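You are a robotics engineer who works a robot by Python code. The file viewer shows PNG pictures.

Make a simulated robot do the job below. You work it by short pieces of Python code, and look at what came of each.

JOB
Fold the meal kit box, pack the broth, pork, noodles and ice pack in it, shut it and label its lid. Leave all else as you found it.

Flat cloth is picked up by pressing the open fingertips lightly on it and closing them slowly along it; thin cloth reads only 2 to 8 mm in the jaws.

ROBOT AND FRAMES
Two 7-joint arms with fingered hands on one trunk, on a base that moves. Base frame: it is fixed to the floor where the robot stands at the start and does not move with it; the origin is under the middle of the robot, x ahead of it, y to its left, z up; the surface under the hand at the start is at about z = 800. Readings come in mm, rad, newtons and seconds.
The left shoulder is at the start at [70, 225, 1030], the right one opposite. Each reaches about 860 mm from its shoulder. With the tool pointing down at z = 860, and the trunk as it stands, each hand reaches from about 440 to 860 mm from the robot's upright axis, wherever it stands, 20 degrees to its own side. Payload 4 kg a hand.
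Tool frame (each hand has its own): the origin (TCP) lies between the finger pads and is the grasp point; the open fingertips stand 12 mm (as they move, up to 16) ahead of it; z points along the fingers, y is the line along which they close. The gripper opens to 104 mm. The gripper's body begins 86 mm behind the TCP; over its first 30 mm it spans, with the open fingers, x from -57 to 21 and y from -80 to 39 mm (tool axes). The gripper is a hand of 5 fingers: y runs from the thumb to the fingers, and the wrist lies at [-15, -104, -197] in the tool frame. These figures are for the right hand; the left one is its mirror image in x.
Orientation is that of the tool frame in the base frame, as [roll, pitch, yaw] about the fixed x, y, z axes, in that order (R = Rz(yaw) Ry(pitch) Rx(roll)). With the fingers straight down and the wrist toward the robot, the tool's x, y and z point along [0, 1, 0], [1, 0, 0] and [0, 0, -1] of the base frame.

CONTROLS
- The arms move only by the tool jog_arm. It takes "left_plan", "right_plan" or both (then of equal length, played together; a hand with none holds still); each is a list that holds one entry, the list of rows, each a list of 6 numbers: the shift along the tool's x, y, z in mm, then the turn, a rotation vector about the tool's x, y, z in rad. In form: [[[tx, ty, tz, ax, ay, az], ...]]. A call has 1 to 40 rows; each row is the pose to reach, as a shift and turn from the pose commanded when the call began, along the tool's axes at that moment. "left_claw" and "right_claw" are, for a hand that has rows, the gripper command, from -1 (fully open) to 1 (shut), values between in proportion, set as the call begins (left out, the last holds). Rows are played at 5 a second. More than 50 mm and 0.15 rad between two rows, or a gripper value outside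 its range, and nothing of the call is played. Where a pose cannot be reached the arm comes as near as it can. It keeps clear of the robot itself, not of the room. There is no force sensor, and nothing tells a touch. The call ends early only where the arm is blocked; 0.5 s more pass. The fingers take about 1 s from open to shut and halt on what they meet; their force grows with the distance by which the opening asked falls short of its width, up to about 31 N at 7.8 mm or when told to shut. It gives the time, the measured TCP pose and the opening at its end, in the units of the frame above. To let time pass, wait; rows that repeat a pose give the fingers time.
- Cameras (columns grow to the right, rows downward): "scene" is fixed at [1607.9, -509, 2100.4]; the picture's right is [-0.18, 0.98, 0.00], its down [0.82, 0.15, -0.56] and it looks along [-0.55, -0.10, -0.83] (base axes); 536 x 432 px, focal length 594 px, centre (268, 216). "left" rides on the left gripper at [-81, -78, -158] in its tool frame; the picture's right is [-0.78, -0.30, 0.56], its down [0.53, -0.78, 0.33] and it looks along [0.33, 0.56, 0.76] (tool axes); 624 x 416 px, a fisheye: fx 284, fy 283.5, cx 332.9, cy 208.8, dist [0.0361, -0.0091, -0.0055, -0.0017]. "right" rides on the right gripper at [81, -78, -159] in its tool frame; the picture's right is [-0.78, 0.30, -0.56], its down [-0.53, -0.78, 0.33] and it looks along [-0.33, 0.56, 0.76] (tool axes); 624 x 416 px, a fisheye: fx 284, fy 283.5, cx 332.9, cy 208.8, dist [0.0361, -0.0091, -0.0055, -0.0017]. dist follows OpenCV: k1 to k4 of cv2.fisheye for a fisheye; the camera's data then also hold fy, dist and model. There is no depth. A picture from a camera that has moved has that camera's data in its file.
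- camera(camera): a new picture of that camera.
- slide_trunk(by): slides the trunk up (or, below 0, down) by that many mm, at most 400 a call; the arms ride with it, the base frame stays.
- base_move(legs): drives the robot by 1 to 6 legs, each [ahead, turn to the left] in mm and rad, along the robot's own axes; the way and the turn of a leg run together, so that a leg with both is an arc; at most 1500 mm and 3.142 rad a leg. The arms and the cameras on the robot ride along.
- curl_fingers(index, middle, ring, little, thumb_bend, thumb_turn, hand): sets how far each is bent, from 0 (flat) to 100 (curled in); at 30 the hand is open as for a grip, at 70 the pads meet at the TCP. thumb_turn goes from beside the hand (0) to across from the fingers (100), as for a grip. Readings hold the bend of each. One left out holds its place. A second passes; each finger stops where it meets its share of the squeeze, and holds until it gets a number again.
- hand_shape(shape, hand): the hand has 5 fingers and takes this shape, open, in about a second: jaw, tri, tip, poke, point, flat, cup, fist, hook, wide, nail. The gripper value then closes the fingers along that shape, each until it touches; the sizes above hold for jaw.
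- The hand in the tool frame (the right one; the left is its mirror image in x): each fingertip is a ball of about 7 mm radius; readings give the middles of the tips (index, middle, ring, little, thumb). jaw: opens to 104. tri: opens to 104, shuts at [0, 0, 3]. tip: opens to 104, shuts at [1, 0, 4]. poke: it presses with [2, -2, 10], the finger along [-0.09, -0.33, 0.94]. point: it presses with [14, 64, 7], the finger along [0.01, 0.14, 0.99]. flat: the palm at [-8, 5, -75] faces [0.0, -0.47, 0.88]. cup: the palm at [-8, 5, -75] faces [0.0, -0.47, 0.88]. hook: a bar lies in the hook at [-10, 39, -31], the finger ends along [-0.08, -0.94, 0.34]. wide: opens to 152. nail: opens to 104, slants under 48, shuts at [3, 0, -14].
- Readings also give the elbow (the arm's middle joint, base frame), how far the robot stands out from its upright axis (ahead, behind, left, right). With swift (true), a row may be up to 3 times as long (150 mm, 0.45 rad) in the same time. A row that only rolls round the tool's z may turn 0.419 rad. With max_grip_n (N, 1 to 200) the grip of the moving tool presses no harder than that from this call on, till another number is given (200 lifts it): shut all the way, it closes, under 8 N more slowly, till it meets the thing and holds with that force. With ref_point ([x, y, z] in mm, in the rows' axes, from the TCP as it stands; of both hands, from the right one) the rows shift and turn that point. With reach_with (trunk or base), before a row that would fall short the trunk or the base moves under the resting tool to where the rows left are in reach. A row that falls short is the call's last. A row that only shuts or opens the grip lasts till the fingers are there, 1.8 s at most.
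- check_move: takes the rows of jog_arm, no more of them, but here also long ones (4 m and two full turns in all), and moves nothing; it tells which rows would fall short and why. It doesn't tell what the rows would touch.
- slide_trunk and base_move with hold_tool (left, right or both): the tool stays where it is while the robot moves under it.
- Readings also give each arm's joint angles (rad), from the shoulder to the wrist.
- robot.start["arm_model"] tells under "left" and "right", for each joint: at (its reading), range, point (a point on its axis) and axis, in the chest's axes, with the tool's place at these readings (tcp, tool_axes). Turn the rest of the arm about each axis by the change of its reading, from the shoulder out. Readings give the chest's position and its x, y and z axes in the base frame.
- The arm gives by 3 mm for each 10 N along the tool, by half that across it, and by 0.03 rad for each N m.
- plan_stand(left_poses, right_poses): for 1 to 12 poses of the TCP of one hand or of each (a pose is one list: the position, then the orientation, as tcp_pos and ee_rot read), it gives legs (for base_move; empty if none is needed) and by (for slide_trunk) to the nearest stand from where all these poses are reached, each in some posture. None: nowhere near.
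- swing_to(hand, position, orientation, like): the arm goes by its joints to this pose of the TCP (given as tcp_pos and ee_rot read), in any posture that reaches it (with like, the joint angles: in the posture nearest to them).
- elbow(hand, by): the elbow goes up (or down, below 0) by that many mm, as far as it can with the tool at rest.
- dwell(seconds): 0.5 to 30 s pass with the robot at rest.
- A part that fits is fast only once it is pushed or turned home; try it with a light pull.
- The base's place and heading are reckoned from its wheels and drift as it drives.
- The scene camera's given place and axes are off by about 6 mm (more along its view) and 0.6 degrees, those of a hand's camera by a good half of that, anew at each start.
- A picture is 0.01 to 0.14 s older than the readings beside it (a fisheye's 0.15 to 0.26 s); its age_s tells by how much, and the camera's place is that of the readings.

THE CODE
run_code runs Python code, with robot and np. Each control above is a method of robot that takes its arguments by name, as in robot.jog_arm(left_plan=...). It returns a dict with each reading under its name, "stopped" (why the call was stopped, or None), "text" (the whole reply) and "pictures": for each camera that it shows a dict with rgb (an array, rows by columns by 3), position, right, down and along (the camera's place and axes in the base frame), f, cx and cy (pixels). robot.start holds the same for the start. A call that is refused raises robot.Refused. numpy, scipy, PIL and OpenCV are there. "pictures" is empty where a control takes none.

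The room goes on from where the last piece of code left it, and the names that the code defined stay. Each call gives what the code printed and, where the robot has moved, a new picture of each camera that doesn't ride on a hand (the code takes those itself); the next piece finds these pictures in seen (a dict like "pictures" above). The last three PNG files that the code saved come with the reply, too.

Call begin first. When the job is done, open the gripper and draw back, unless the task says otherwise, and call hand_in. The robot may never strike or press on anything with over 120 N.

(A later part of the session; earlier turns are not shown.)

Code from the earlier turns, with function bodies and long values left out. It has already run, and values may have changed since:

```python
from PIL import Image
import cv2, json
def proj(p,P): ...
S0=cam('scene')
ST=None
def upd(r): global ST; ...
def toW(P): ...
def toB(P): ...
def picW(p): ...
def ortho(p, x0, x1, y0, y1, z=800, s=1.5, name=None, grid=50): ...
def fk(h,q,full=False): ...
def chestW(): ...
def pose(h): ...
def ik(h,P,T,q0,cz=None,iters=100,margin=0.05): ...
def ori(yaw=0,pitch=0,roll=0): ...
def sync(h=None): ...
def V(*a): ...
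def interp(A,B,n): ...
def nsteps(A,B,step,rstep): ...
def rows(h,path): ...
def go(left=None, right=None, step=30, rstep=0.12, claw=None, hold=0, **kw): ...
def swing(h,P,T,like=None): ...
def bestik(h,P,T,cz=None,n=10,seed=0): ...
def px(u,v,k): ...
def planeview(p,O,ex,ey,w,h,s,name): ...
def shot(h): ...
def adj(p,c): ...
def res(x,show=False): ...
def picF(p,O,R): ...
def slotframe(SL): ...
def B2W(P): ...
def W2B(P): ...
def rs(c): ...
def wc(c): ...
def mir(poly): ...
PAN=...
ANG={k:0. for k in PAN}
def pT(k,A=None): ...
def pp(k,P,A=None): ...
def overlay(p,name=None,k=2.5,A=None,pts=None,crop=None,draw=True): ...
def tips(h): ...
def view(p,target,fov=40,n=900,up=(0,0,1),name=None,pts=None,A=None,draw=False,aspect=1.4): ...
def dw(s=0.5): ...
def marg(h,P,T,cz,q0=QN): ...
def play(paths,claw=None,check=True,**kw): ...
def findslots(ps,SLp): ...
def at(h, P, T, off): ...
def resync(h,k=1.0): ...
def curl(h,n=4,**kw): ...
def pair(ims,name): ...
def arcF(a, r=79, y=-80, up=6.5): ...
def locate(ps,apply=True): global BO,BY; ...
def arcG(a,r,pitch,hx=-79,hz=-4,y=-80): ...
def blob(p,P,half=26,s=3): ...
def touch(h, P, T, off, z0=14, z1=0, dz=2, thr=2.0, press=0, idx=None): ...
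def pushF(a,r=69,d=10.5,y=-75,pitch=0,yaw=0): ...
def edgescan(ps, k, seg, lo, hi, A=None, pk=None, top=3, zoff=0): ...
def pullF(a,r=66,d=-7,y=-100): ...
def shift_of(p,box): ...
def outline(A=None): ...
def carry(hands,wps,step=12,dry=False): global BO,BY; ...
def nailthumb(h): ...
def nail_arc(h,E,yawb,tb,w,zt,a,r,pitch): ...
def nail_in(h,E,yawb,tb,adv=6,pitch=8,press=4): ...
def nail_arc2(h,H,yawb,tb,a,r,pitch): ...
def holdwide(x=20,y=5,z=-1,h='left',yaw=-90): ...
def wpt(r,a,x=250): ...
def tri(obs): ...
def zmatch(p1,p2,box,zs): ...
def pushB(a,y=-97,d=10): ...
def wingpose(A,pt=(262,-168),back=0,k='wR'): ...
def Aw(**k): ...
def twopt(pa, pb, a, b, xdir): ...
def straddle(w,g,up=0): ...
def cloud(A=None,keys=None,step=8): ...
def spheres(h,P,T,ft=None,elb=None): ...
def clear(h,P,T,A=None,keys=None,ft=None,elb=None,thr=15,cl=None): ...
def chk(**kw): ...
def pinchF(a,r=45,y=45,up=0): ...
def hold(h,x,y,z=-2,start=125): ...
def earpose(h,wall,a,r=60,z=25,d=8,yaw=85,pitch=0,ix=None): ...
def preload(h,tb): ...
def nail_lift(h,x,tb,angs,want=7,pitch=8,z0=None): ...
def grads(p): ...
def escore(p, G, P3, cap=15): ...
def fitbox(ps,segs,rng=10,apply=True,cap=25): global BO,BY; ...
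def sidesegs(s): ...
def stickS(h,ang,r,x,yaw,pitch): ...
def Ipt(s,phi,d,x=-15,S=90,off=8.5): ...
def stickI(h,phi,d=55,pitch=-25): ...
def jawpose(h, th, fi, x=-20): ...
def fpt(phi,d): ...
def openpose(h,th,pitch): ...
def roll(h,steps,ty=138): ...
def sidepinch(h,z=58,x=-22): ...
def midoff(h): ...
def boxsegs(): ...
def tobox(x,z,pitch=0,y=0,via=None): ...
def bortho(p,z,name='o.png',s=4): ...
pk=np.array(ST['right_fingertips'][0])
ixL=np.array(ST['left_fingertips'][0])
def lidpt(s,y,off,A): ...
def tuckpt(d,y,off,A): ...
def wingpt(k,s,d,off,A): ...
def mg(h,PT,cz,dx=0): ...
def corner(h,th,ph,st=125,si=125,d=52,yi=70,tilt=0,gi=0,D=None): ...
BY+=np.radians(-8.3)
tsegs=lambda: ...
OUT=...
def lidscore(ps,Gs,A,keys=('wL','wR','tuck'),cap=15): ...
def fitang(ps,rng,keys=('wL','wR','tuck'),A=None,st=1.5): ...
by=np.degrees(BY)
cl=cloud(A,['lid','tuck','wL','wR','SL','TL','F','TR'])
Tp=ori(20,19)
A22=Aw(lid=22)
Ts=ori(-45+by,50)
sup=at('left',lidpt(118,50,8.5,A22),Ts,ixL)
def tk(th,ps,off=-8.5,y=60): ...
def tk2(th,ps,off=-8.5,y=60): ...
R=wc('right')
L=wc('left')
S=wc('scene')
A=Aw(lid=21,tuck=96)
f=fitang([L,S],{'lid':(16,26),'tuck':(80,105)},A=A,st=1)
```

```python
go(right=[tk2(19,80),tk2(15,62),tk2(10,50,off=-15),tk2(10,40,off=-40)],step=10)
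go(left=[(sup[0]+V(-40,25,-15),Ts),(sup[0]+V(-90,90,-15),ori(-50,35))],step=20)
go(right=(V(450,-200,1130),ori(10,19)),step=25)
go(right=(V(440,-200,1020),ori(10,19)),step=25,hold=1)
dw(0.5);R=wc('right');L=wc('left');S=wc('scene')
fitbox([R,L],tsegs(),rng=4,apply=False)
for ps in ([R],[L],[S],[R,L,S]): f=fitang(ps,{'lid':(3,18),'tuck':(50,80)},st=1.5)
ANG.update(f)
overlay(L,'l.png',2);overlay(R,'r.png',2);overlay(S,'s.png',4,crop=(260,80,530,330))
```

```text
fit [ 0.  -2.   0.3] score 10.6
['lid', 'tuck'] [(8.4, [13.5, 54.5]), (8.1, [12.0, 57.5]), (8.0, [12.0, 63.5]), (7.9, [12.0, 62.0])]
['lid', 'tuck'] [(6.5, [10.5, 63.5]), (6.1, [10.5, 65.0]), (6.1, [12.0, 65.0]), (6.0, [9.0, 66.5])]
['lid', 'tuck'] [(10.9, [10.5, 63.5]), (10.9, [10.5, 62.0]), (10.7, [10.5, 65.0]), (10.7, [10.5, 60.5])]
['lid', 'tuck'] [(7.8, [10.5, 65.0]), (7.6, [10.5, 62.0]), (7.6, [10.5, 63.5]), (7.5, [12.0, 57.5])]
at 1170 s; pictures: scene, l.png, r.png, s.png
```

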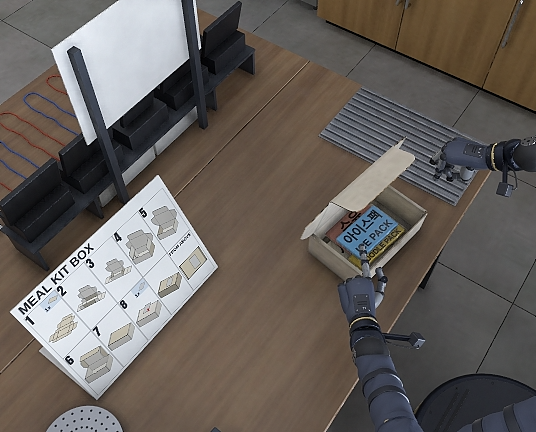

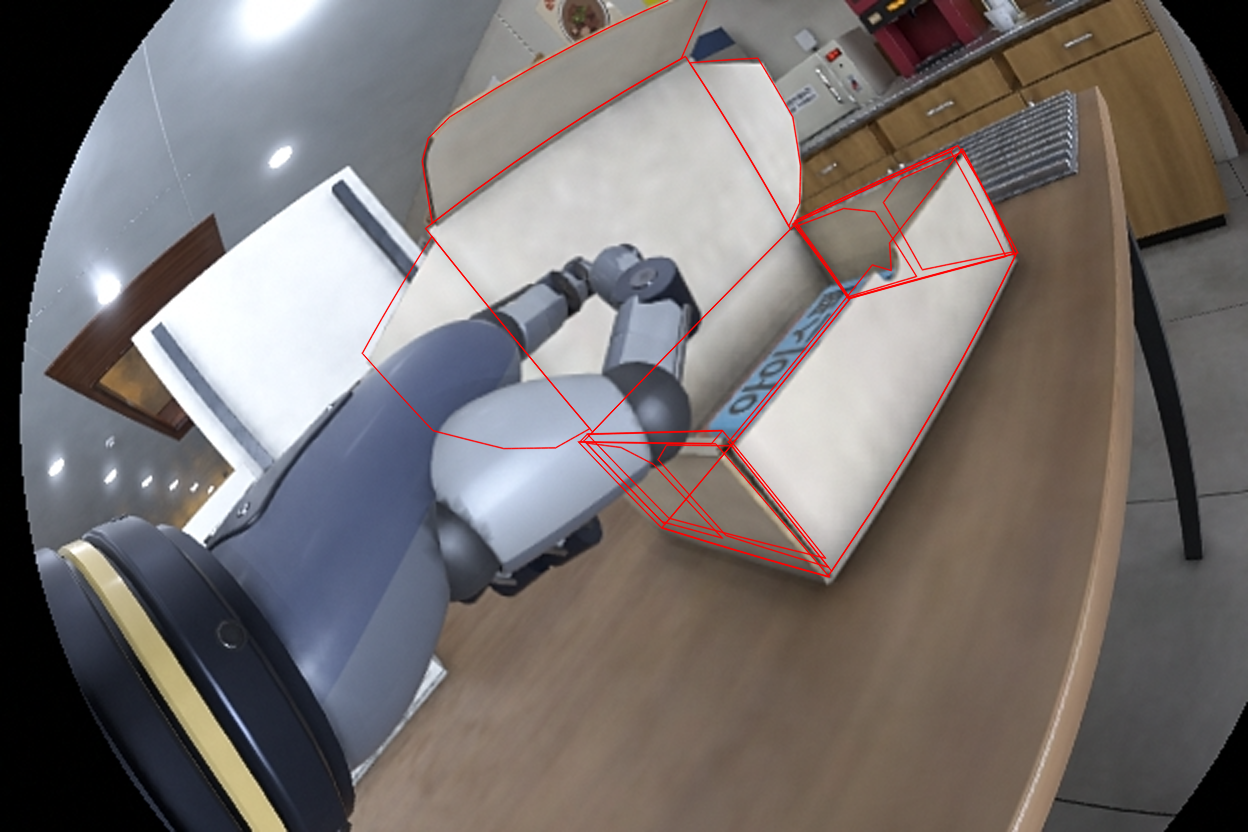

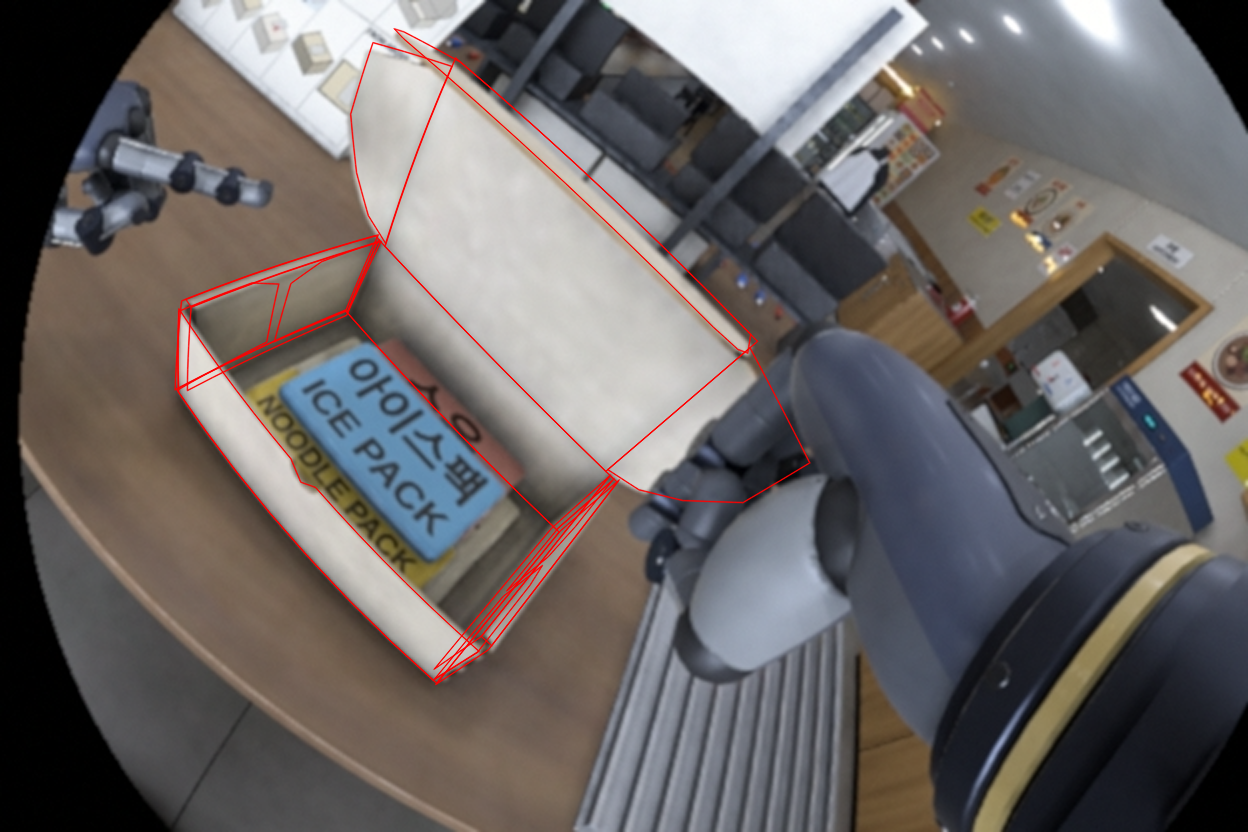

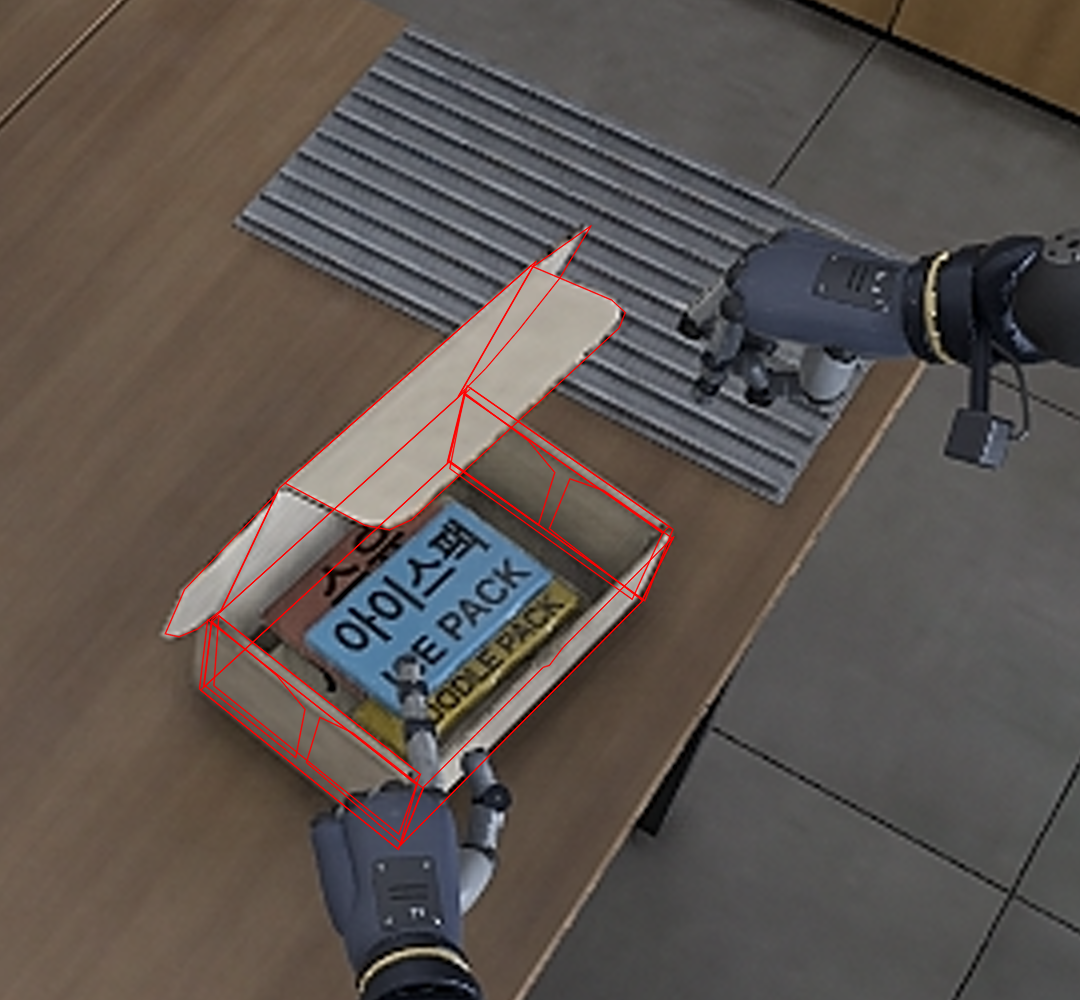

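```python
ANG.update(lid=11,tuck=63)
def rect(p,k,x0,x1,y0,y1,s=5,A=None,off=1.5,grid=20):
    xs=np.arange(x1,x0,-1/s); ys=np.arange(y1,y0,-1/s); X,Y=np.meshgrid(xs,ys,indexing='ij')
    uv=proj(p,pp(k,np.c_[X.ravel(),Y.ravel(),np.full(X.size,off)],A)).astype(np.float32).reshape(*X.shape,2)
    im=cv2.remap(p['rgb'],uv[...,0],uv[...,1],cv2.INTER_CUBIC)
    for x in np.arange(np.ceil(x0/grid)*grid,x1,grid): r=int((x1-x)*s); cv2.line(im,(0,r),(im.shape[1],r),(0,200,255),1); cv2.putText(im,str(int(x)),(2,r-2),0,.45,(255,0,0))
    for y in np.arange(np.ceil(y0/grid)*grid,y1,grid): c=int((y1-y)*s); cv2.line(im,(c,0),(c,im.shape[0]),(0,200,255),1); cv2.putText(im,str(int(y)),(c+2,12),0,.45,(255,0,0))
    for kk in ('wL','wR'):
        o=np.array(PAN[kk][3],float); cv2.polylines(im,[np.int32(np.c_[(y1-o[:,1])*s,(x1-o[:,0])*s])],True,(255,0,0),1)
    return im
Image.fromarray(np.hstack([rect(R,'lid',150,335,100,205,4),rect(L,'lid',150,335,-205,-100,4),rect(S0['scene'] if 'scene' in S0 else S0,'lid',150,335,-205,-100,4)*0])[:,:840]).save('o.png')
```

```text
at 1170 s; pictures: o.png
```

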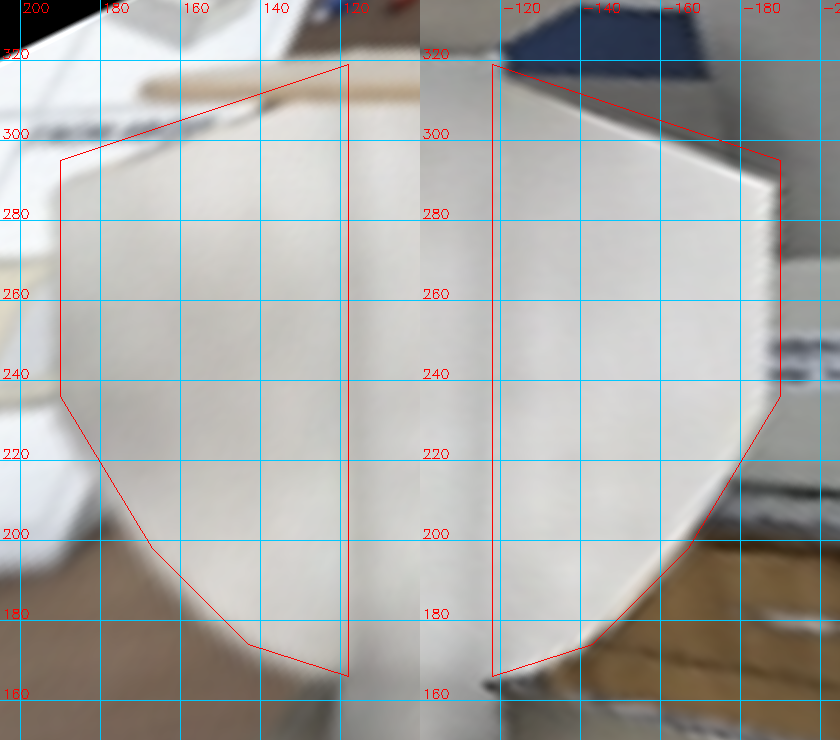

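```python
for k,sg in (('wL',1),('wR',-1)):
    PAN[k]=(*PAN[k][:3],[(166,sg*118),(168,sg*130),(174,sg*143),(184,sg*155),(198,sg*167),(236,sg*190),(290,sg*190),(319,sg*118)])
    OUT[k]=[(174,sg*143),(198,sg*167),(236,sg*190),(290,sg*190),(319,sg*118)]
Tw=ori(45+by,19)
def wr(th,ph,off=-8.5): return at('right',wingpt('wR',105,64-0.12*ph,off,Aw(lid=th,wR=ph)),Tw,pk)
for ph in (0,25,50,80):
    print(ph,clear('right',*wr(2,ph),A=Aw(lid=2,wR=ph),keys=['lid','tuck','wR'],thr=20),mg('right',wr(2,ph),1350))
for y,yaw,pit in ((-70,-35,28),(-70,-45,20),(-50,-45,28)):
    PT=at('left',lidpt(108,y,8.5,Aw(lid=2)),ori(yaw+by,pit),ixL)
    print(clear('left',*PT,A=Aw(lid=2,wR=80),keys=['lid','tuck','wR','wL','TL','F'],thr=25),mg('left',PT,1350),chk(left=PT,right=wr(2,80)))
```

```text
0 {('f0', 'wR'): -1, ('f1', 'wR'): 20, ('f4', 'wR'): 11} 1.08
25 {('f0', 'wR'): -1, ('f4', 'wR'): 10} 1.1
50 {('f0', 'wR'): -2, ('f4', 'wR'): 11} 0.99
80 {('f0', 'wR'): -2, ('f0', 'tuck'): 14, ('f1', 'tuck'): 19, ('f4', 'wR'): 15, ('palm', 'tuck'): 11} 0.92
{('f0', 'lid'): 0} 0.63 every row is in reach
{('f0', 'lid'): 0, ('f3', 'lid'): 21, ('palm', 'tuck'): 15, ('palm', 'lid'): 16} 0.65 every row is in reach
{('f0', 'lid'): 0, ('f3', 'lid'): 23, ('palm', 'lid'): 19} 0.68 every row is in reach
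at 1170 s; pictures: scene
```

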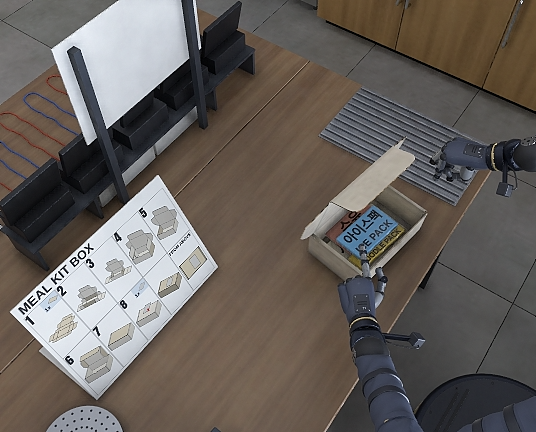

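```python
Ts=ori(-35+by,28)
def sp(th,y=-70,off=8.5): return at('left',lidpt(108,y,off,Aw(lid=th)),Ts,ixL)
go(left=[sp(11,-30,60),sp(11,-70,25)],right=[at('right',B2W([40,-240,205]),Tw,pk),at('right',B2W([108,-225,190]),Tw,pk)],step=22,hold=1)
resync('left',0.8)
go(left=[sp(11),sp(2)],right=[wr(0,0,-24),wr(0,0,-22)],step=8,hold=1); resync('right',0.8)
go(left=sp(2),right=[wr(2,p) for p in (0,12,24,36,48)],step=7,hold=2)
dw(0.5);L=wc('left');S=wc('scene'); A=Aw(lid=2,wR=48)
overlay(L,'l.png',2,A=A);overlay(S,'s.png',4,A=A,crop=(260,80,530,330))
```

```text
at 1179 s; pictures: scene, l.png, s.png
```

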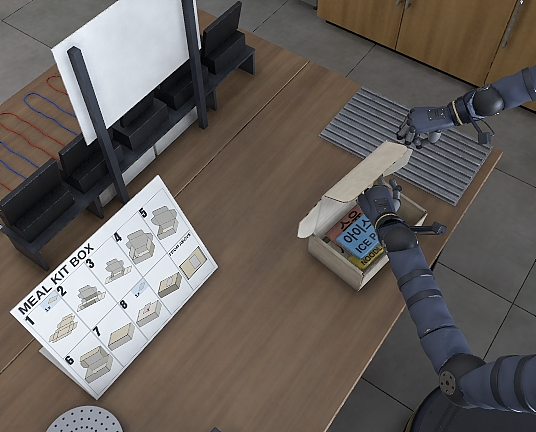

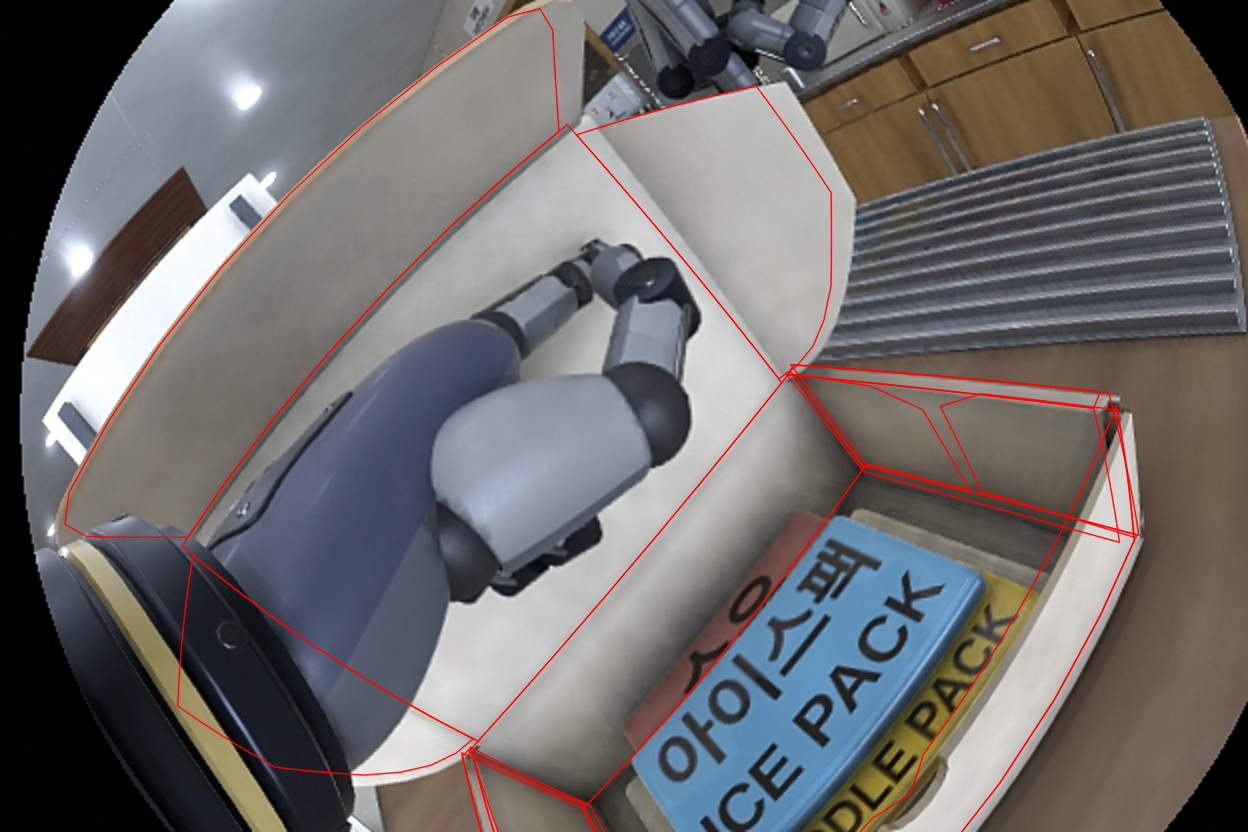

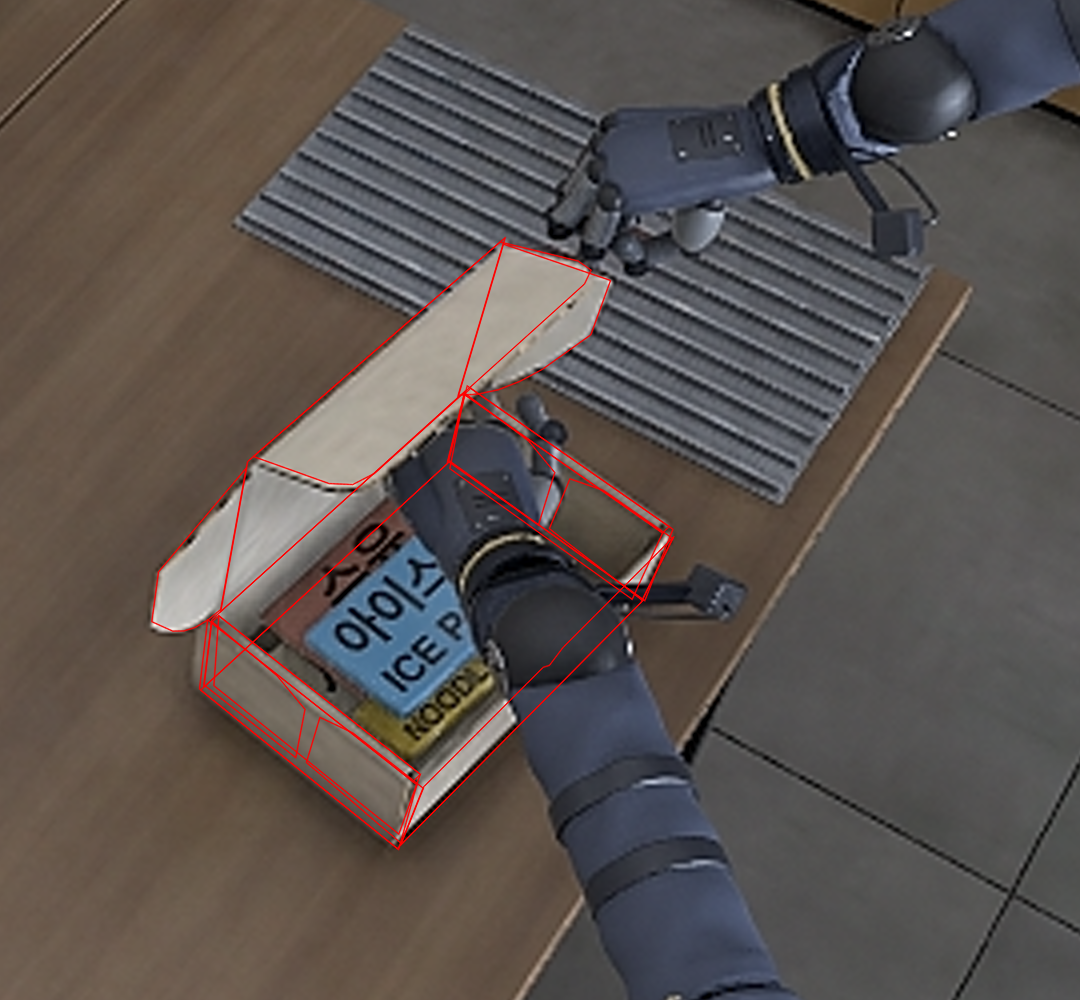

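```python
go(left=sp(2),right=[wr(2,p) for p in (60,72,84)],step=7,hold=2)
dw(0.5);L=wc('left');S=wc('scene'); A=Aw(lid=3,wR=84)
overlay(L,'l.png',2,A=A);overlay(S,'s.png',4,A=A,crop=(260,80,530,330))
go(left=sp(2),right=[wr(2,70),wr(2,55),wr(2,45,-18),at('right',B2W([40,-240,205]),Tw,pk)],step=12)
go(left=[sp(2,-60,40),at('left',B2W([-70,40,190]),Ts,ixL),at('left',B2W([-90,170,200]),Ts,ixL)],right=(V(450,-260,1020),ori(15,19)),step=25,hold=1)
dw(0.5);R=wc('right');L=wc('left');S=wc('scene')
fitbox([R,L],tsegs(),rng=4,apply=False)
f=fitang([R,L,S],{'lid':(0,14)},keys=('wL','tuck'),st=1);ANG.update(f)
f=fitang([L,S],{'wR':(40,70)},keys=('wR',),st=1);ANG.update(f)
overlay(R,'r.png',2)
```

```text
left err [-2.4  2.6  0.4] 0.003
fit [ 1.5 -2.   0.3] score 13.1
['lid'] [(9.0, [6.0]), (8.5, [5.0]), (8.0, [7.0]), (7.4, [8.0])]
['wR'] [(11.8, [54.0]), (11.8, [53.0]), (11.8, [55.0]), (11.6, [52.0])]
at 1190 s; pictures: scene, l.png, s.png, r.png
```

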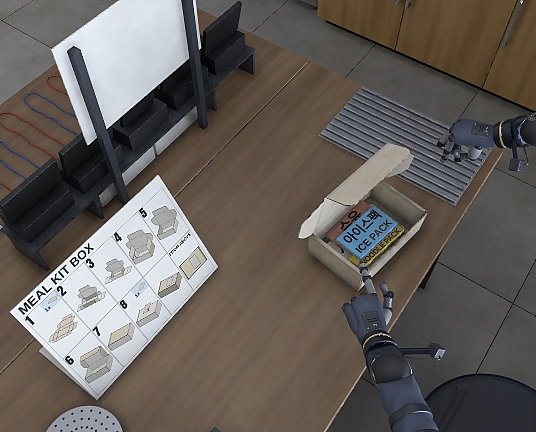

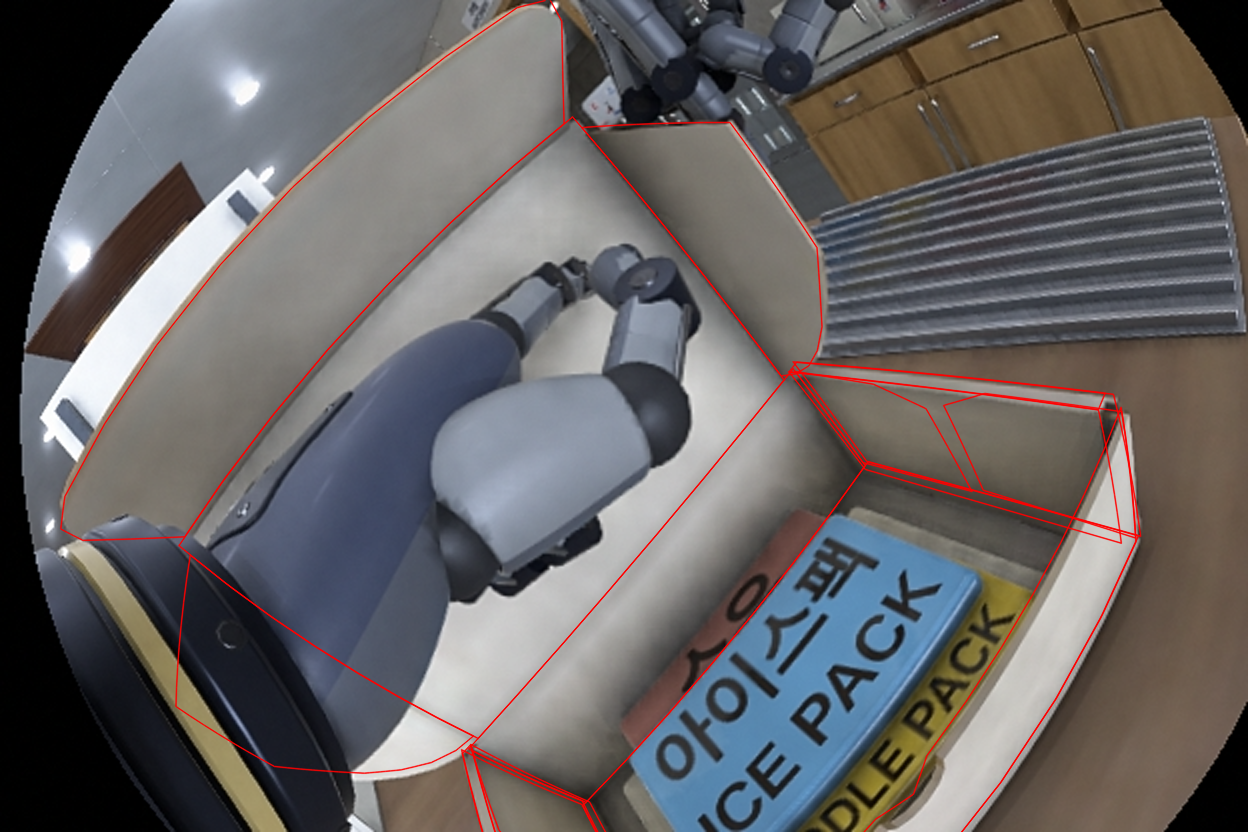

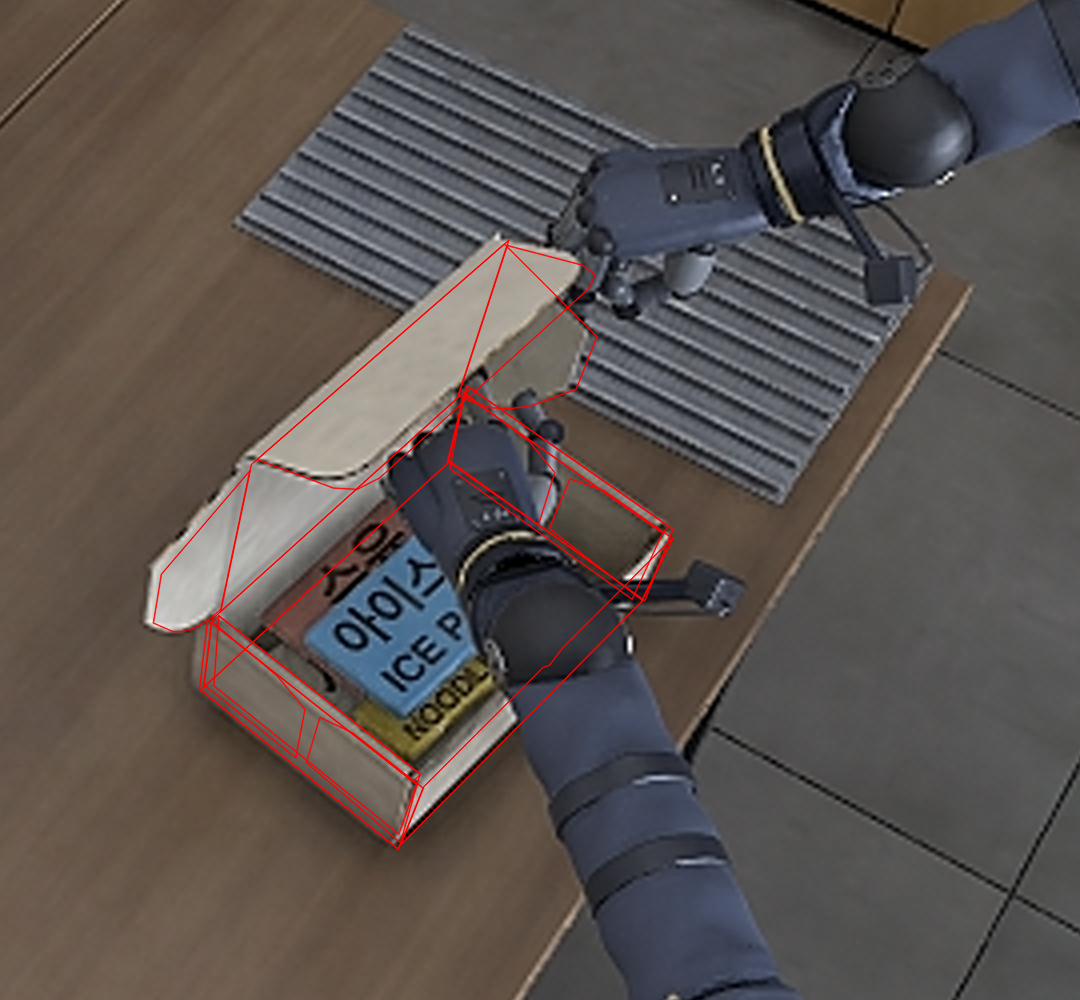

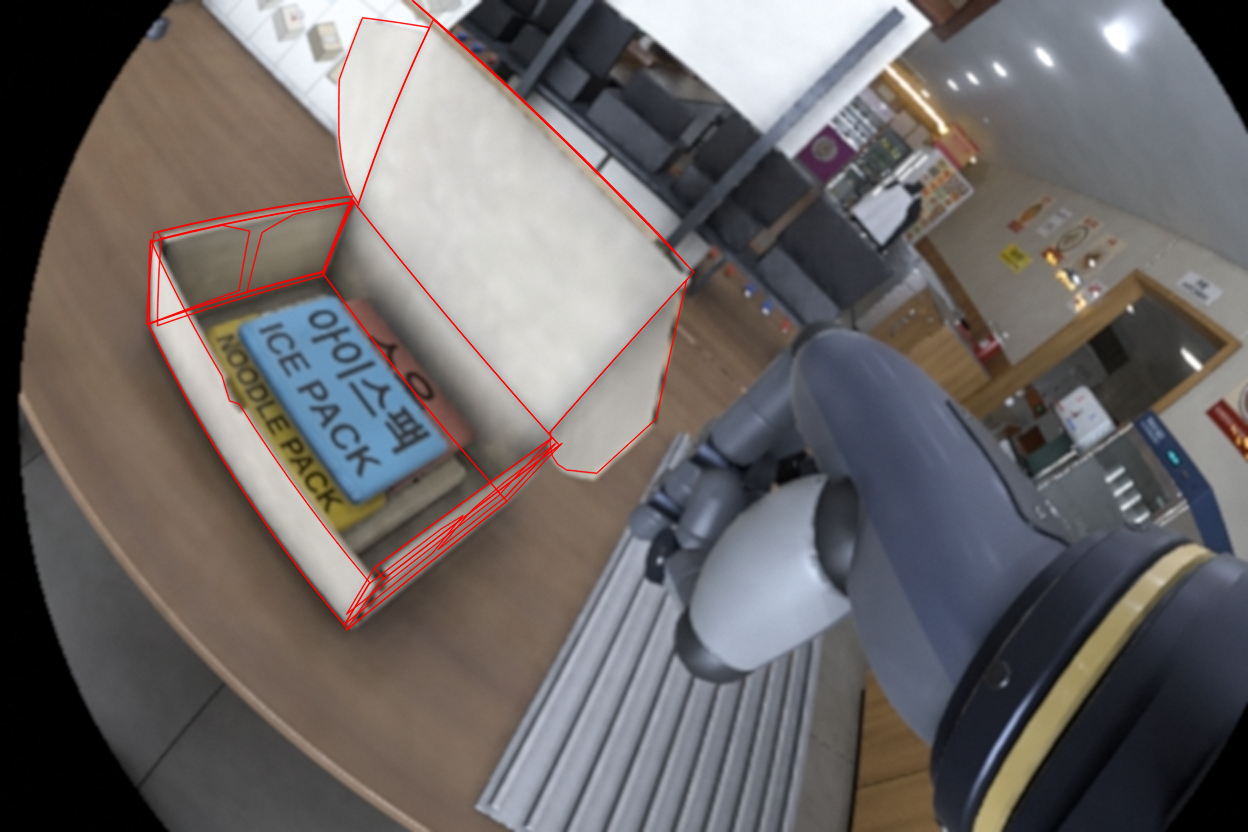

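```python
go(left=(V(470,170,1040),ori(-45,19)),right=(V(380,-250,1000),ori(20,28)),step=25)
upd(robot.hand_shape(shape='poke',hand='left')); upd(robot.hand_shape(shape='flat',hand='right')); dw(1.0)
curl('right',index=0,middle=100,ring=100,little=100,thumb_bend=100)
pkL=np.array(ST['left_fingertips'][0]); ixR=np.array(ST['right_fingertips'][0]); print(pkL,ixR,ST['left_bend'],ST['right_bend'])
TwL=ori(-45+by,19); TsR=ori(33+by,28)
def wl(th,ph,off=-8.5): return at('left',wingpt('wL',105,64-0.12*ph,off,Aw(lid=th,wL=ph)),TwL,pkL)
def spr(th,y=70,off=8.5): return at('right',lidpt(108,y,off,Aw(lid=th)),TsR,ixR)
for ph in (0,50,84): print(ph,clear('left',*wl(2,ph),A=Aw(lid=2,wL=ph),keys=['lid','tuck','wL'],thr=20),mg('left',wl(2,ph),1350))
for PT in (spr(6,30,70),spr(2)): print(clear('right',*PT,A=Aw(lid=2,wL=84),keys=['lid','tuck','wR','wL','TR','F'],thr=25),mg('right',PT,1350))
print(chk(right=spr(2),left=wl(2,84)))
```

```text
left err [-2.7 -0.1 -1.8] 0.006
right err [1.2 2.8 0.8] 0.004
[-2.5  1.7  2.7] [ 12.3  98.4 -25.6] [70.0, 93.0, 95.0, 96.0, 100.0, 100.0] [0.0, 100.0, 100.0, 100.0, 100.0, 25.0]
0 {('f0', 'wL'): 0, ('f1', 'wL'): 19, ('f4', 'wL'): 11} 0.82
50 {('f0', 'wL'): -2, ('f4', 'wL'): 12} 0.97
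84 {('f0', 'wL'): -2, ('f0', 'tuck'): 12, ('f1', 'tuck'): 17, ('f4', 'wL'): 16, ('palm', 'tuck'): 8} 0.97
{} 0.75
{('f0', 'lid'): 2} 0.98
every row is in reach
at 1199 s; pictures: scene
```

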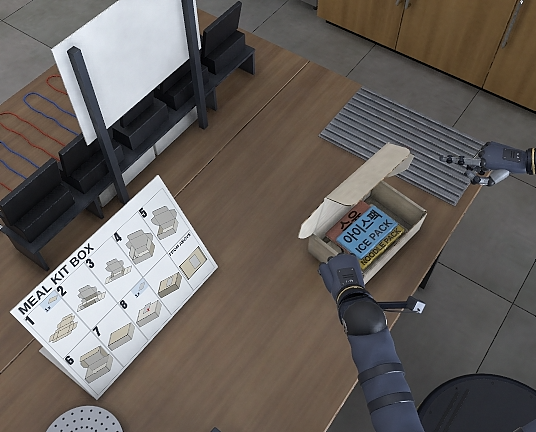

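```python
go(right=[at('right',B2W([-70,-40,190]),TsR,ixR),spr(6,30,60),spr(6,70,25)],left=[at('left',B2W([-20,250,215]),TwL,pkL),at('left',B2W([40,240,205]),TwL,pkL),at('left',B2W([108,225,190]),TwL,pkL)],step=22,hold=1)
resync('right',0.8)
go(right=[spr(6),spr(2)],left=[wl(0,0,-24),wl(0,0,-22)],step=8,hold=1); resync('left',0.8)
go(right=spr(2),left=[wl(2,p) for p in (0,12,24,36,48,60)],step=7,hold=2)
dw(0.5);R=wc('right');S=wc('scene'); A=Aw(lid=3,wL=60)
overlay(R,'r.png',2,A=A);overlay(S,'s.png',4,A=A,crop=(260,80,530,330))
```

```text
right err [-1.7  3.2 -0.8] 0.012
at 1209 s; pictures: scene, r.png, s.png
```

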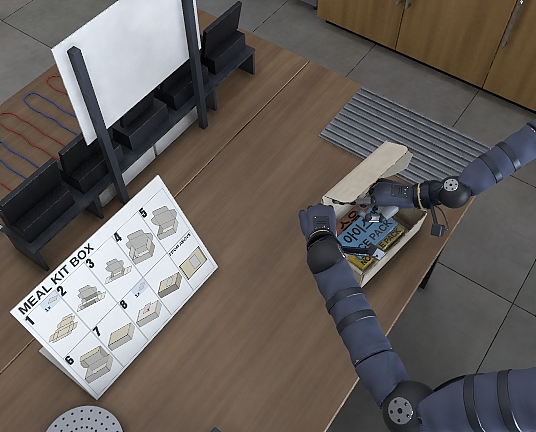

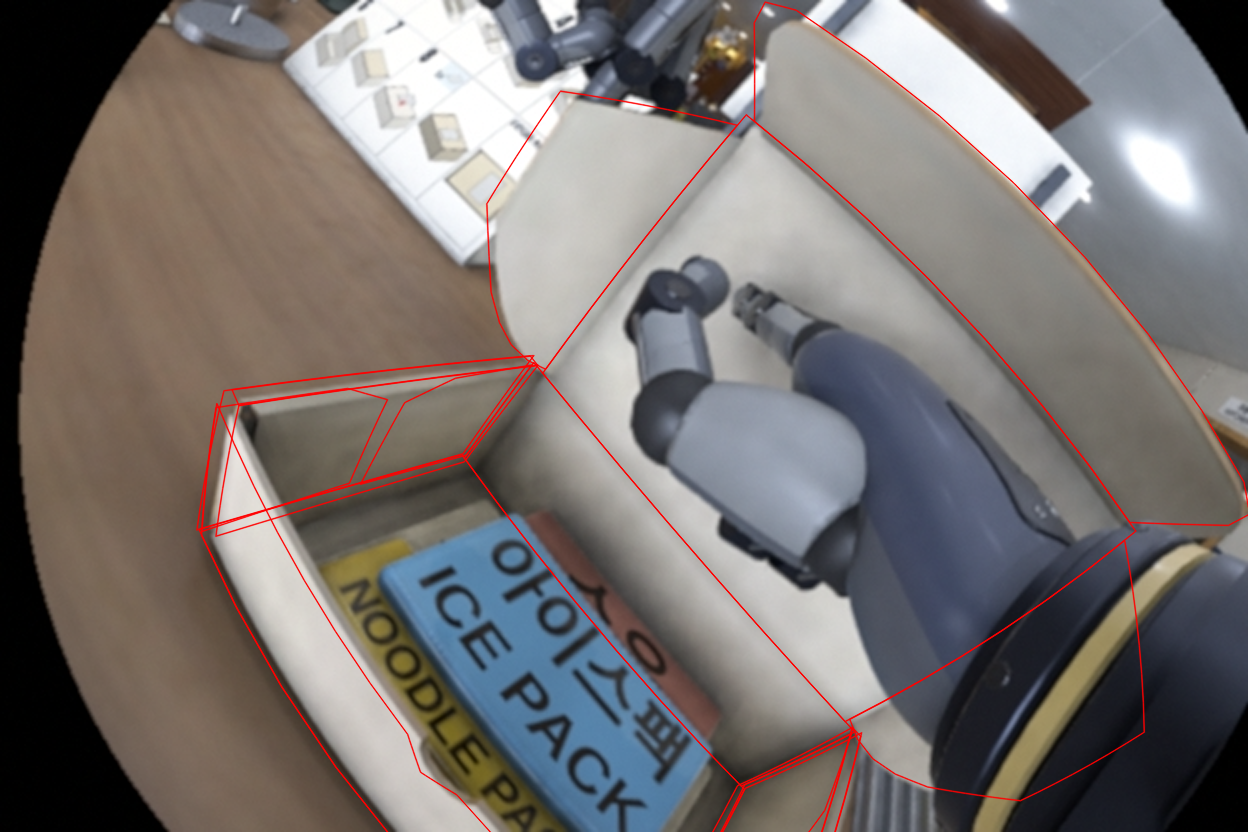

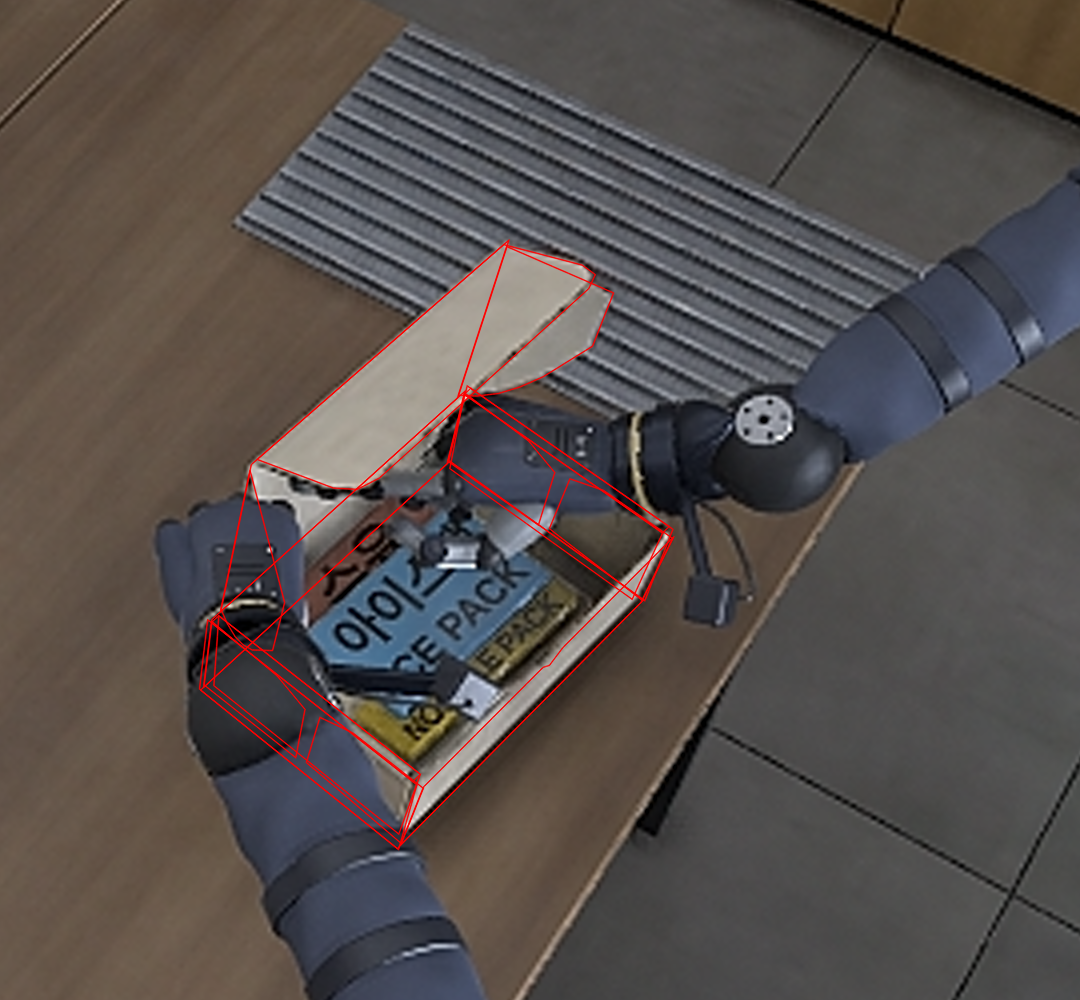

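```python
go(right=spr(2),left=[wl(2,p) for p in (72,85)],step=7,hold=2)
go(right=spr(2),left=[wl(2,70),wl(2,55),wl(2,45,-18),at('left',B2W([40,240,205]),TwL,pkL)],step=12)
go(right=[spr(2,60,40),at('right',B2W([-70,-20,185]),TsR,ixR),at('right',B2W([-100,-170,200]),TsR,ixR)],left=(V(480,170,1020),ori(-40,19)),step=25,hold=1)
upd(robot.hand_shape(shape='jaw',hand='left')); upd(robot.hand_shape(shape='jaw',hand='right')); dw(1.0)
go(right=(V(440,-260,1010),ori(15,19)),left=(V(470,130,1010),ori(-35,19)),claw={'left':-0.25,'right':-0.25},step=25,hold=2)
dw(0.5);R=wc('right');L=wc('left');S=wc('scene')
for ps in ([R],[L]): fitbox(ps,tsegs(),rng=4,apply=False)
f=fitang([R,L,S],{'lid':(0,14)},keys=('wR','tuck'),st=1);ANG.update(f)
f=fitang([R,S],{'wL':(40,70)},keys=('wL',),st=1);ANG.update(f)
overlay(R,'r.png',2);overlay(L,'l.png',2);overlay(S,'s.png',4,crop=(260,80,530,330))
print(ST['left_fingertips'],ST['right_fingertips'])
```

```text
right err [ 1.  -0.2 -3.2] 0.006
fit [ 2.5 -3.5 -0.1] score 13.7
fit [ 2.  0. -0.] score 14.8
['lid'] [(7.8, [6.0]), (7.0, [7.0]), (7.0, [5.0]), (6.9, [8.0])]
['wL'] [(9.8, [53.0]), (9.6, [52.0]), (9.5, [54.0]), (8.9, [51.0])]
[[-5.9, 38.7, 4.4], [11.9, 39.1, 4.5], [28.0, 40.7, 1.5], [42.2, 42.2, -12.6], [-0.2, -40.2, 3.3]] [[5.8, 39.9, 4.2], [-10.7, 40.0, 3.1], [-26.3, 40.4, 1.0], [-43.1, 42.2, -12.4], [0.4, -39.9, 3.1]]
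at 1223 s; pictures: scene, r.png, l.png, s.png
```

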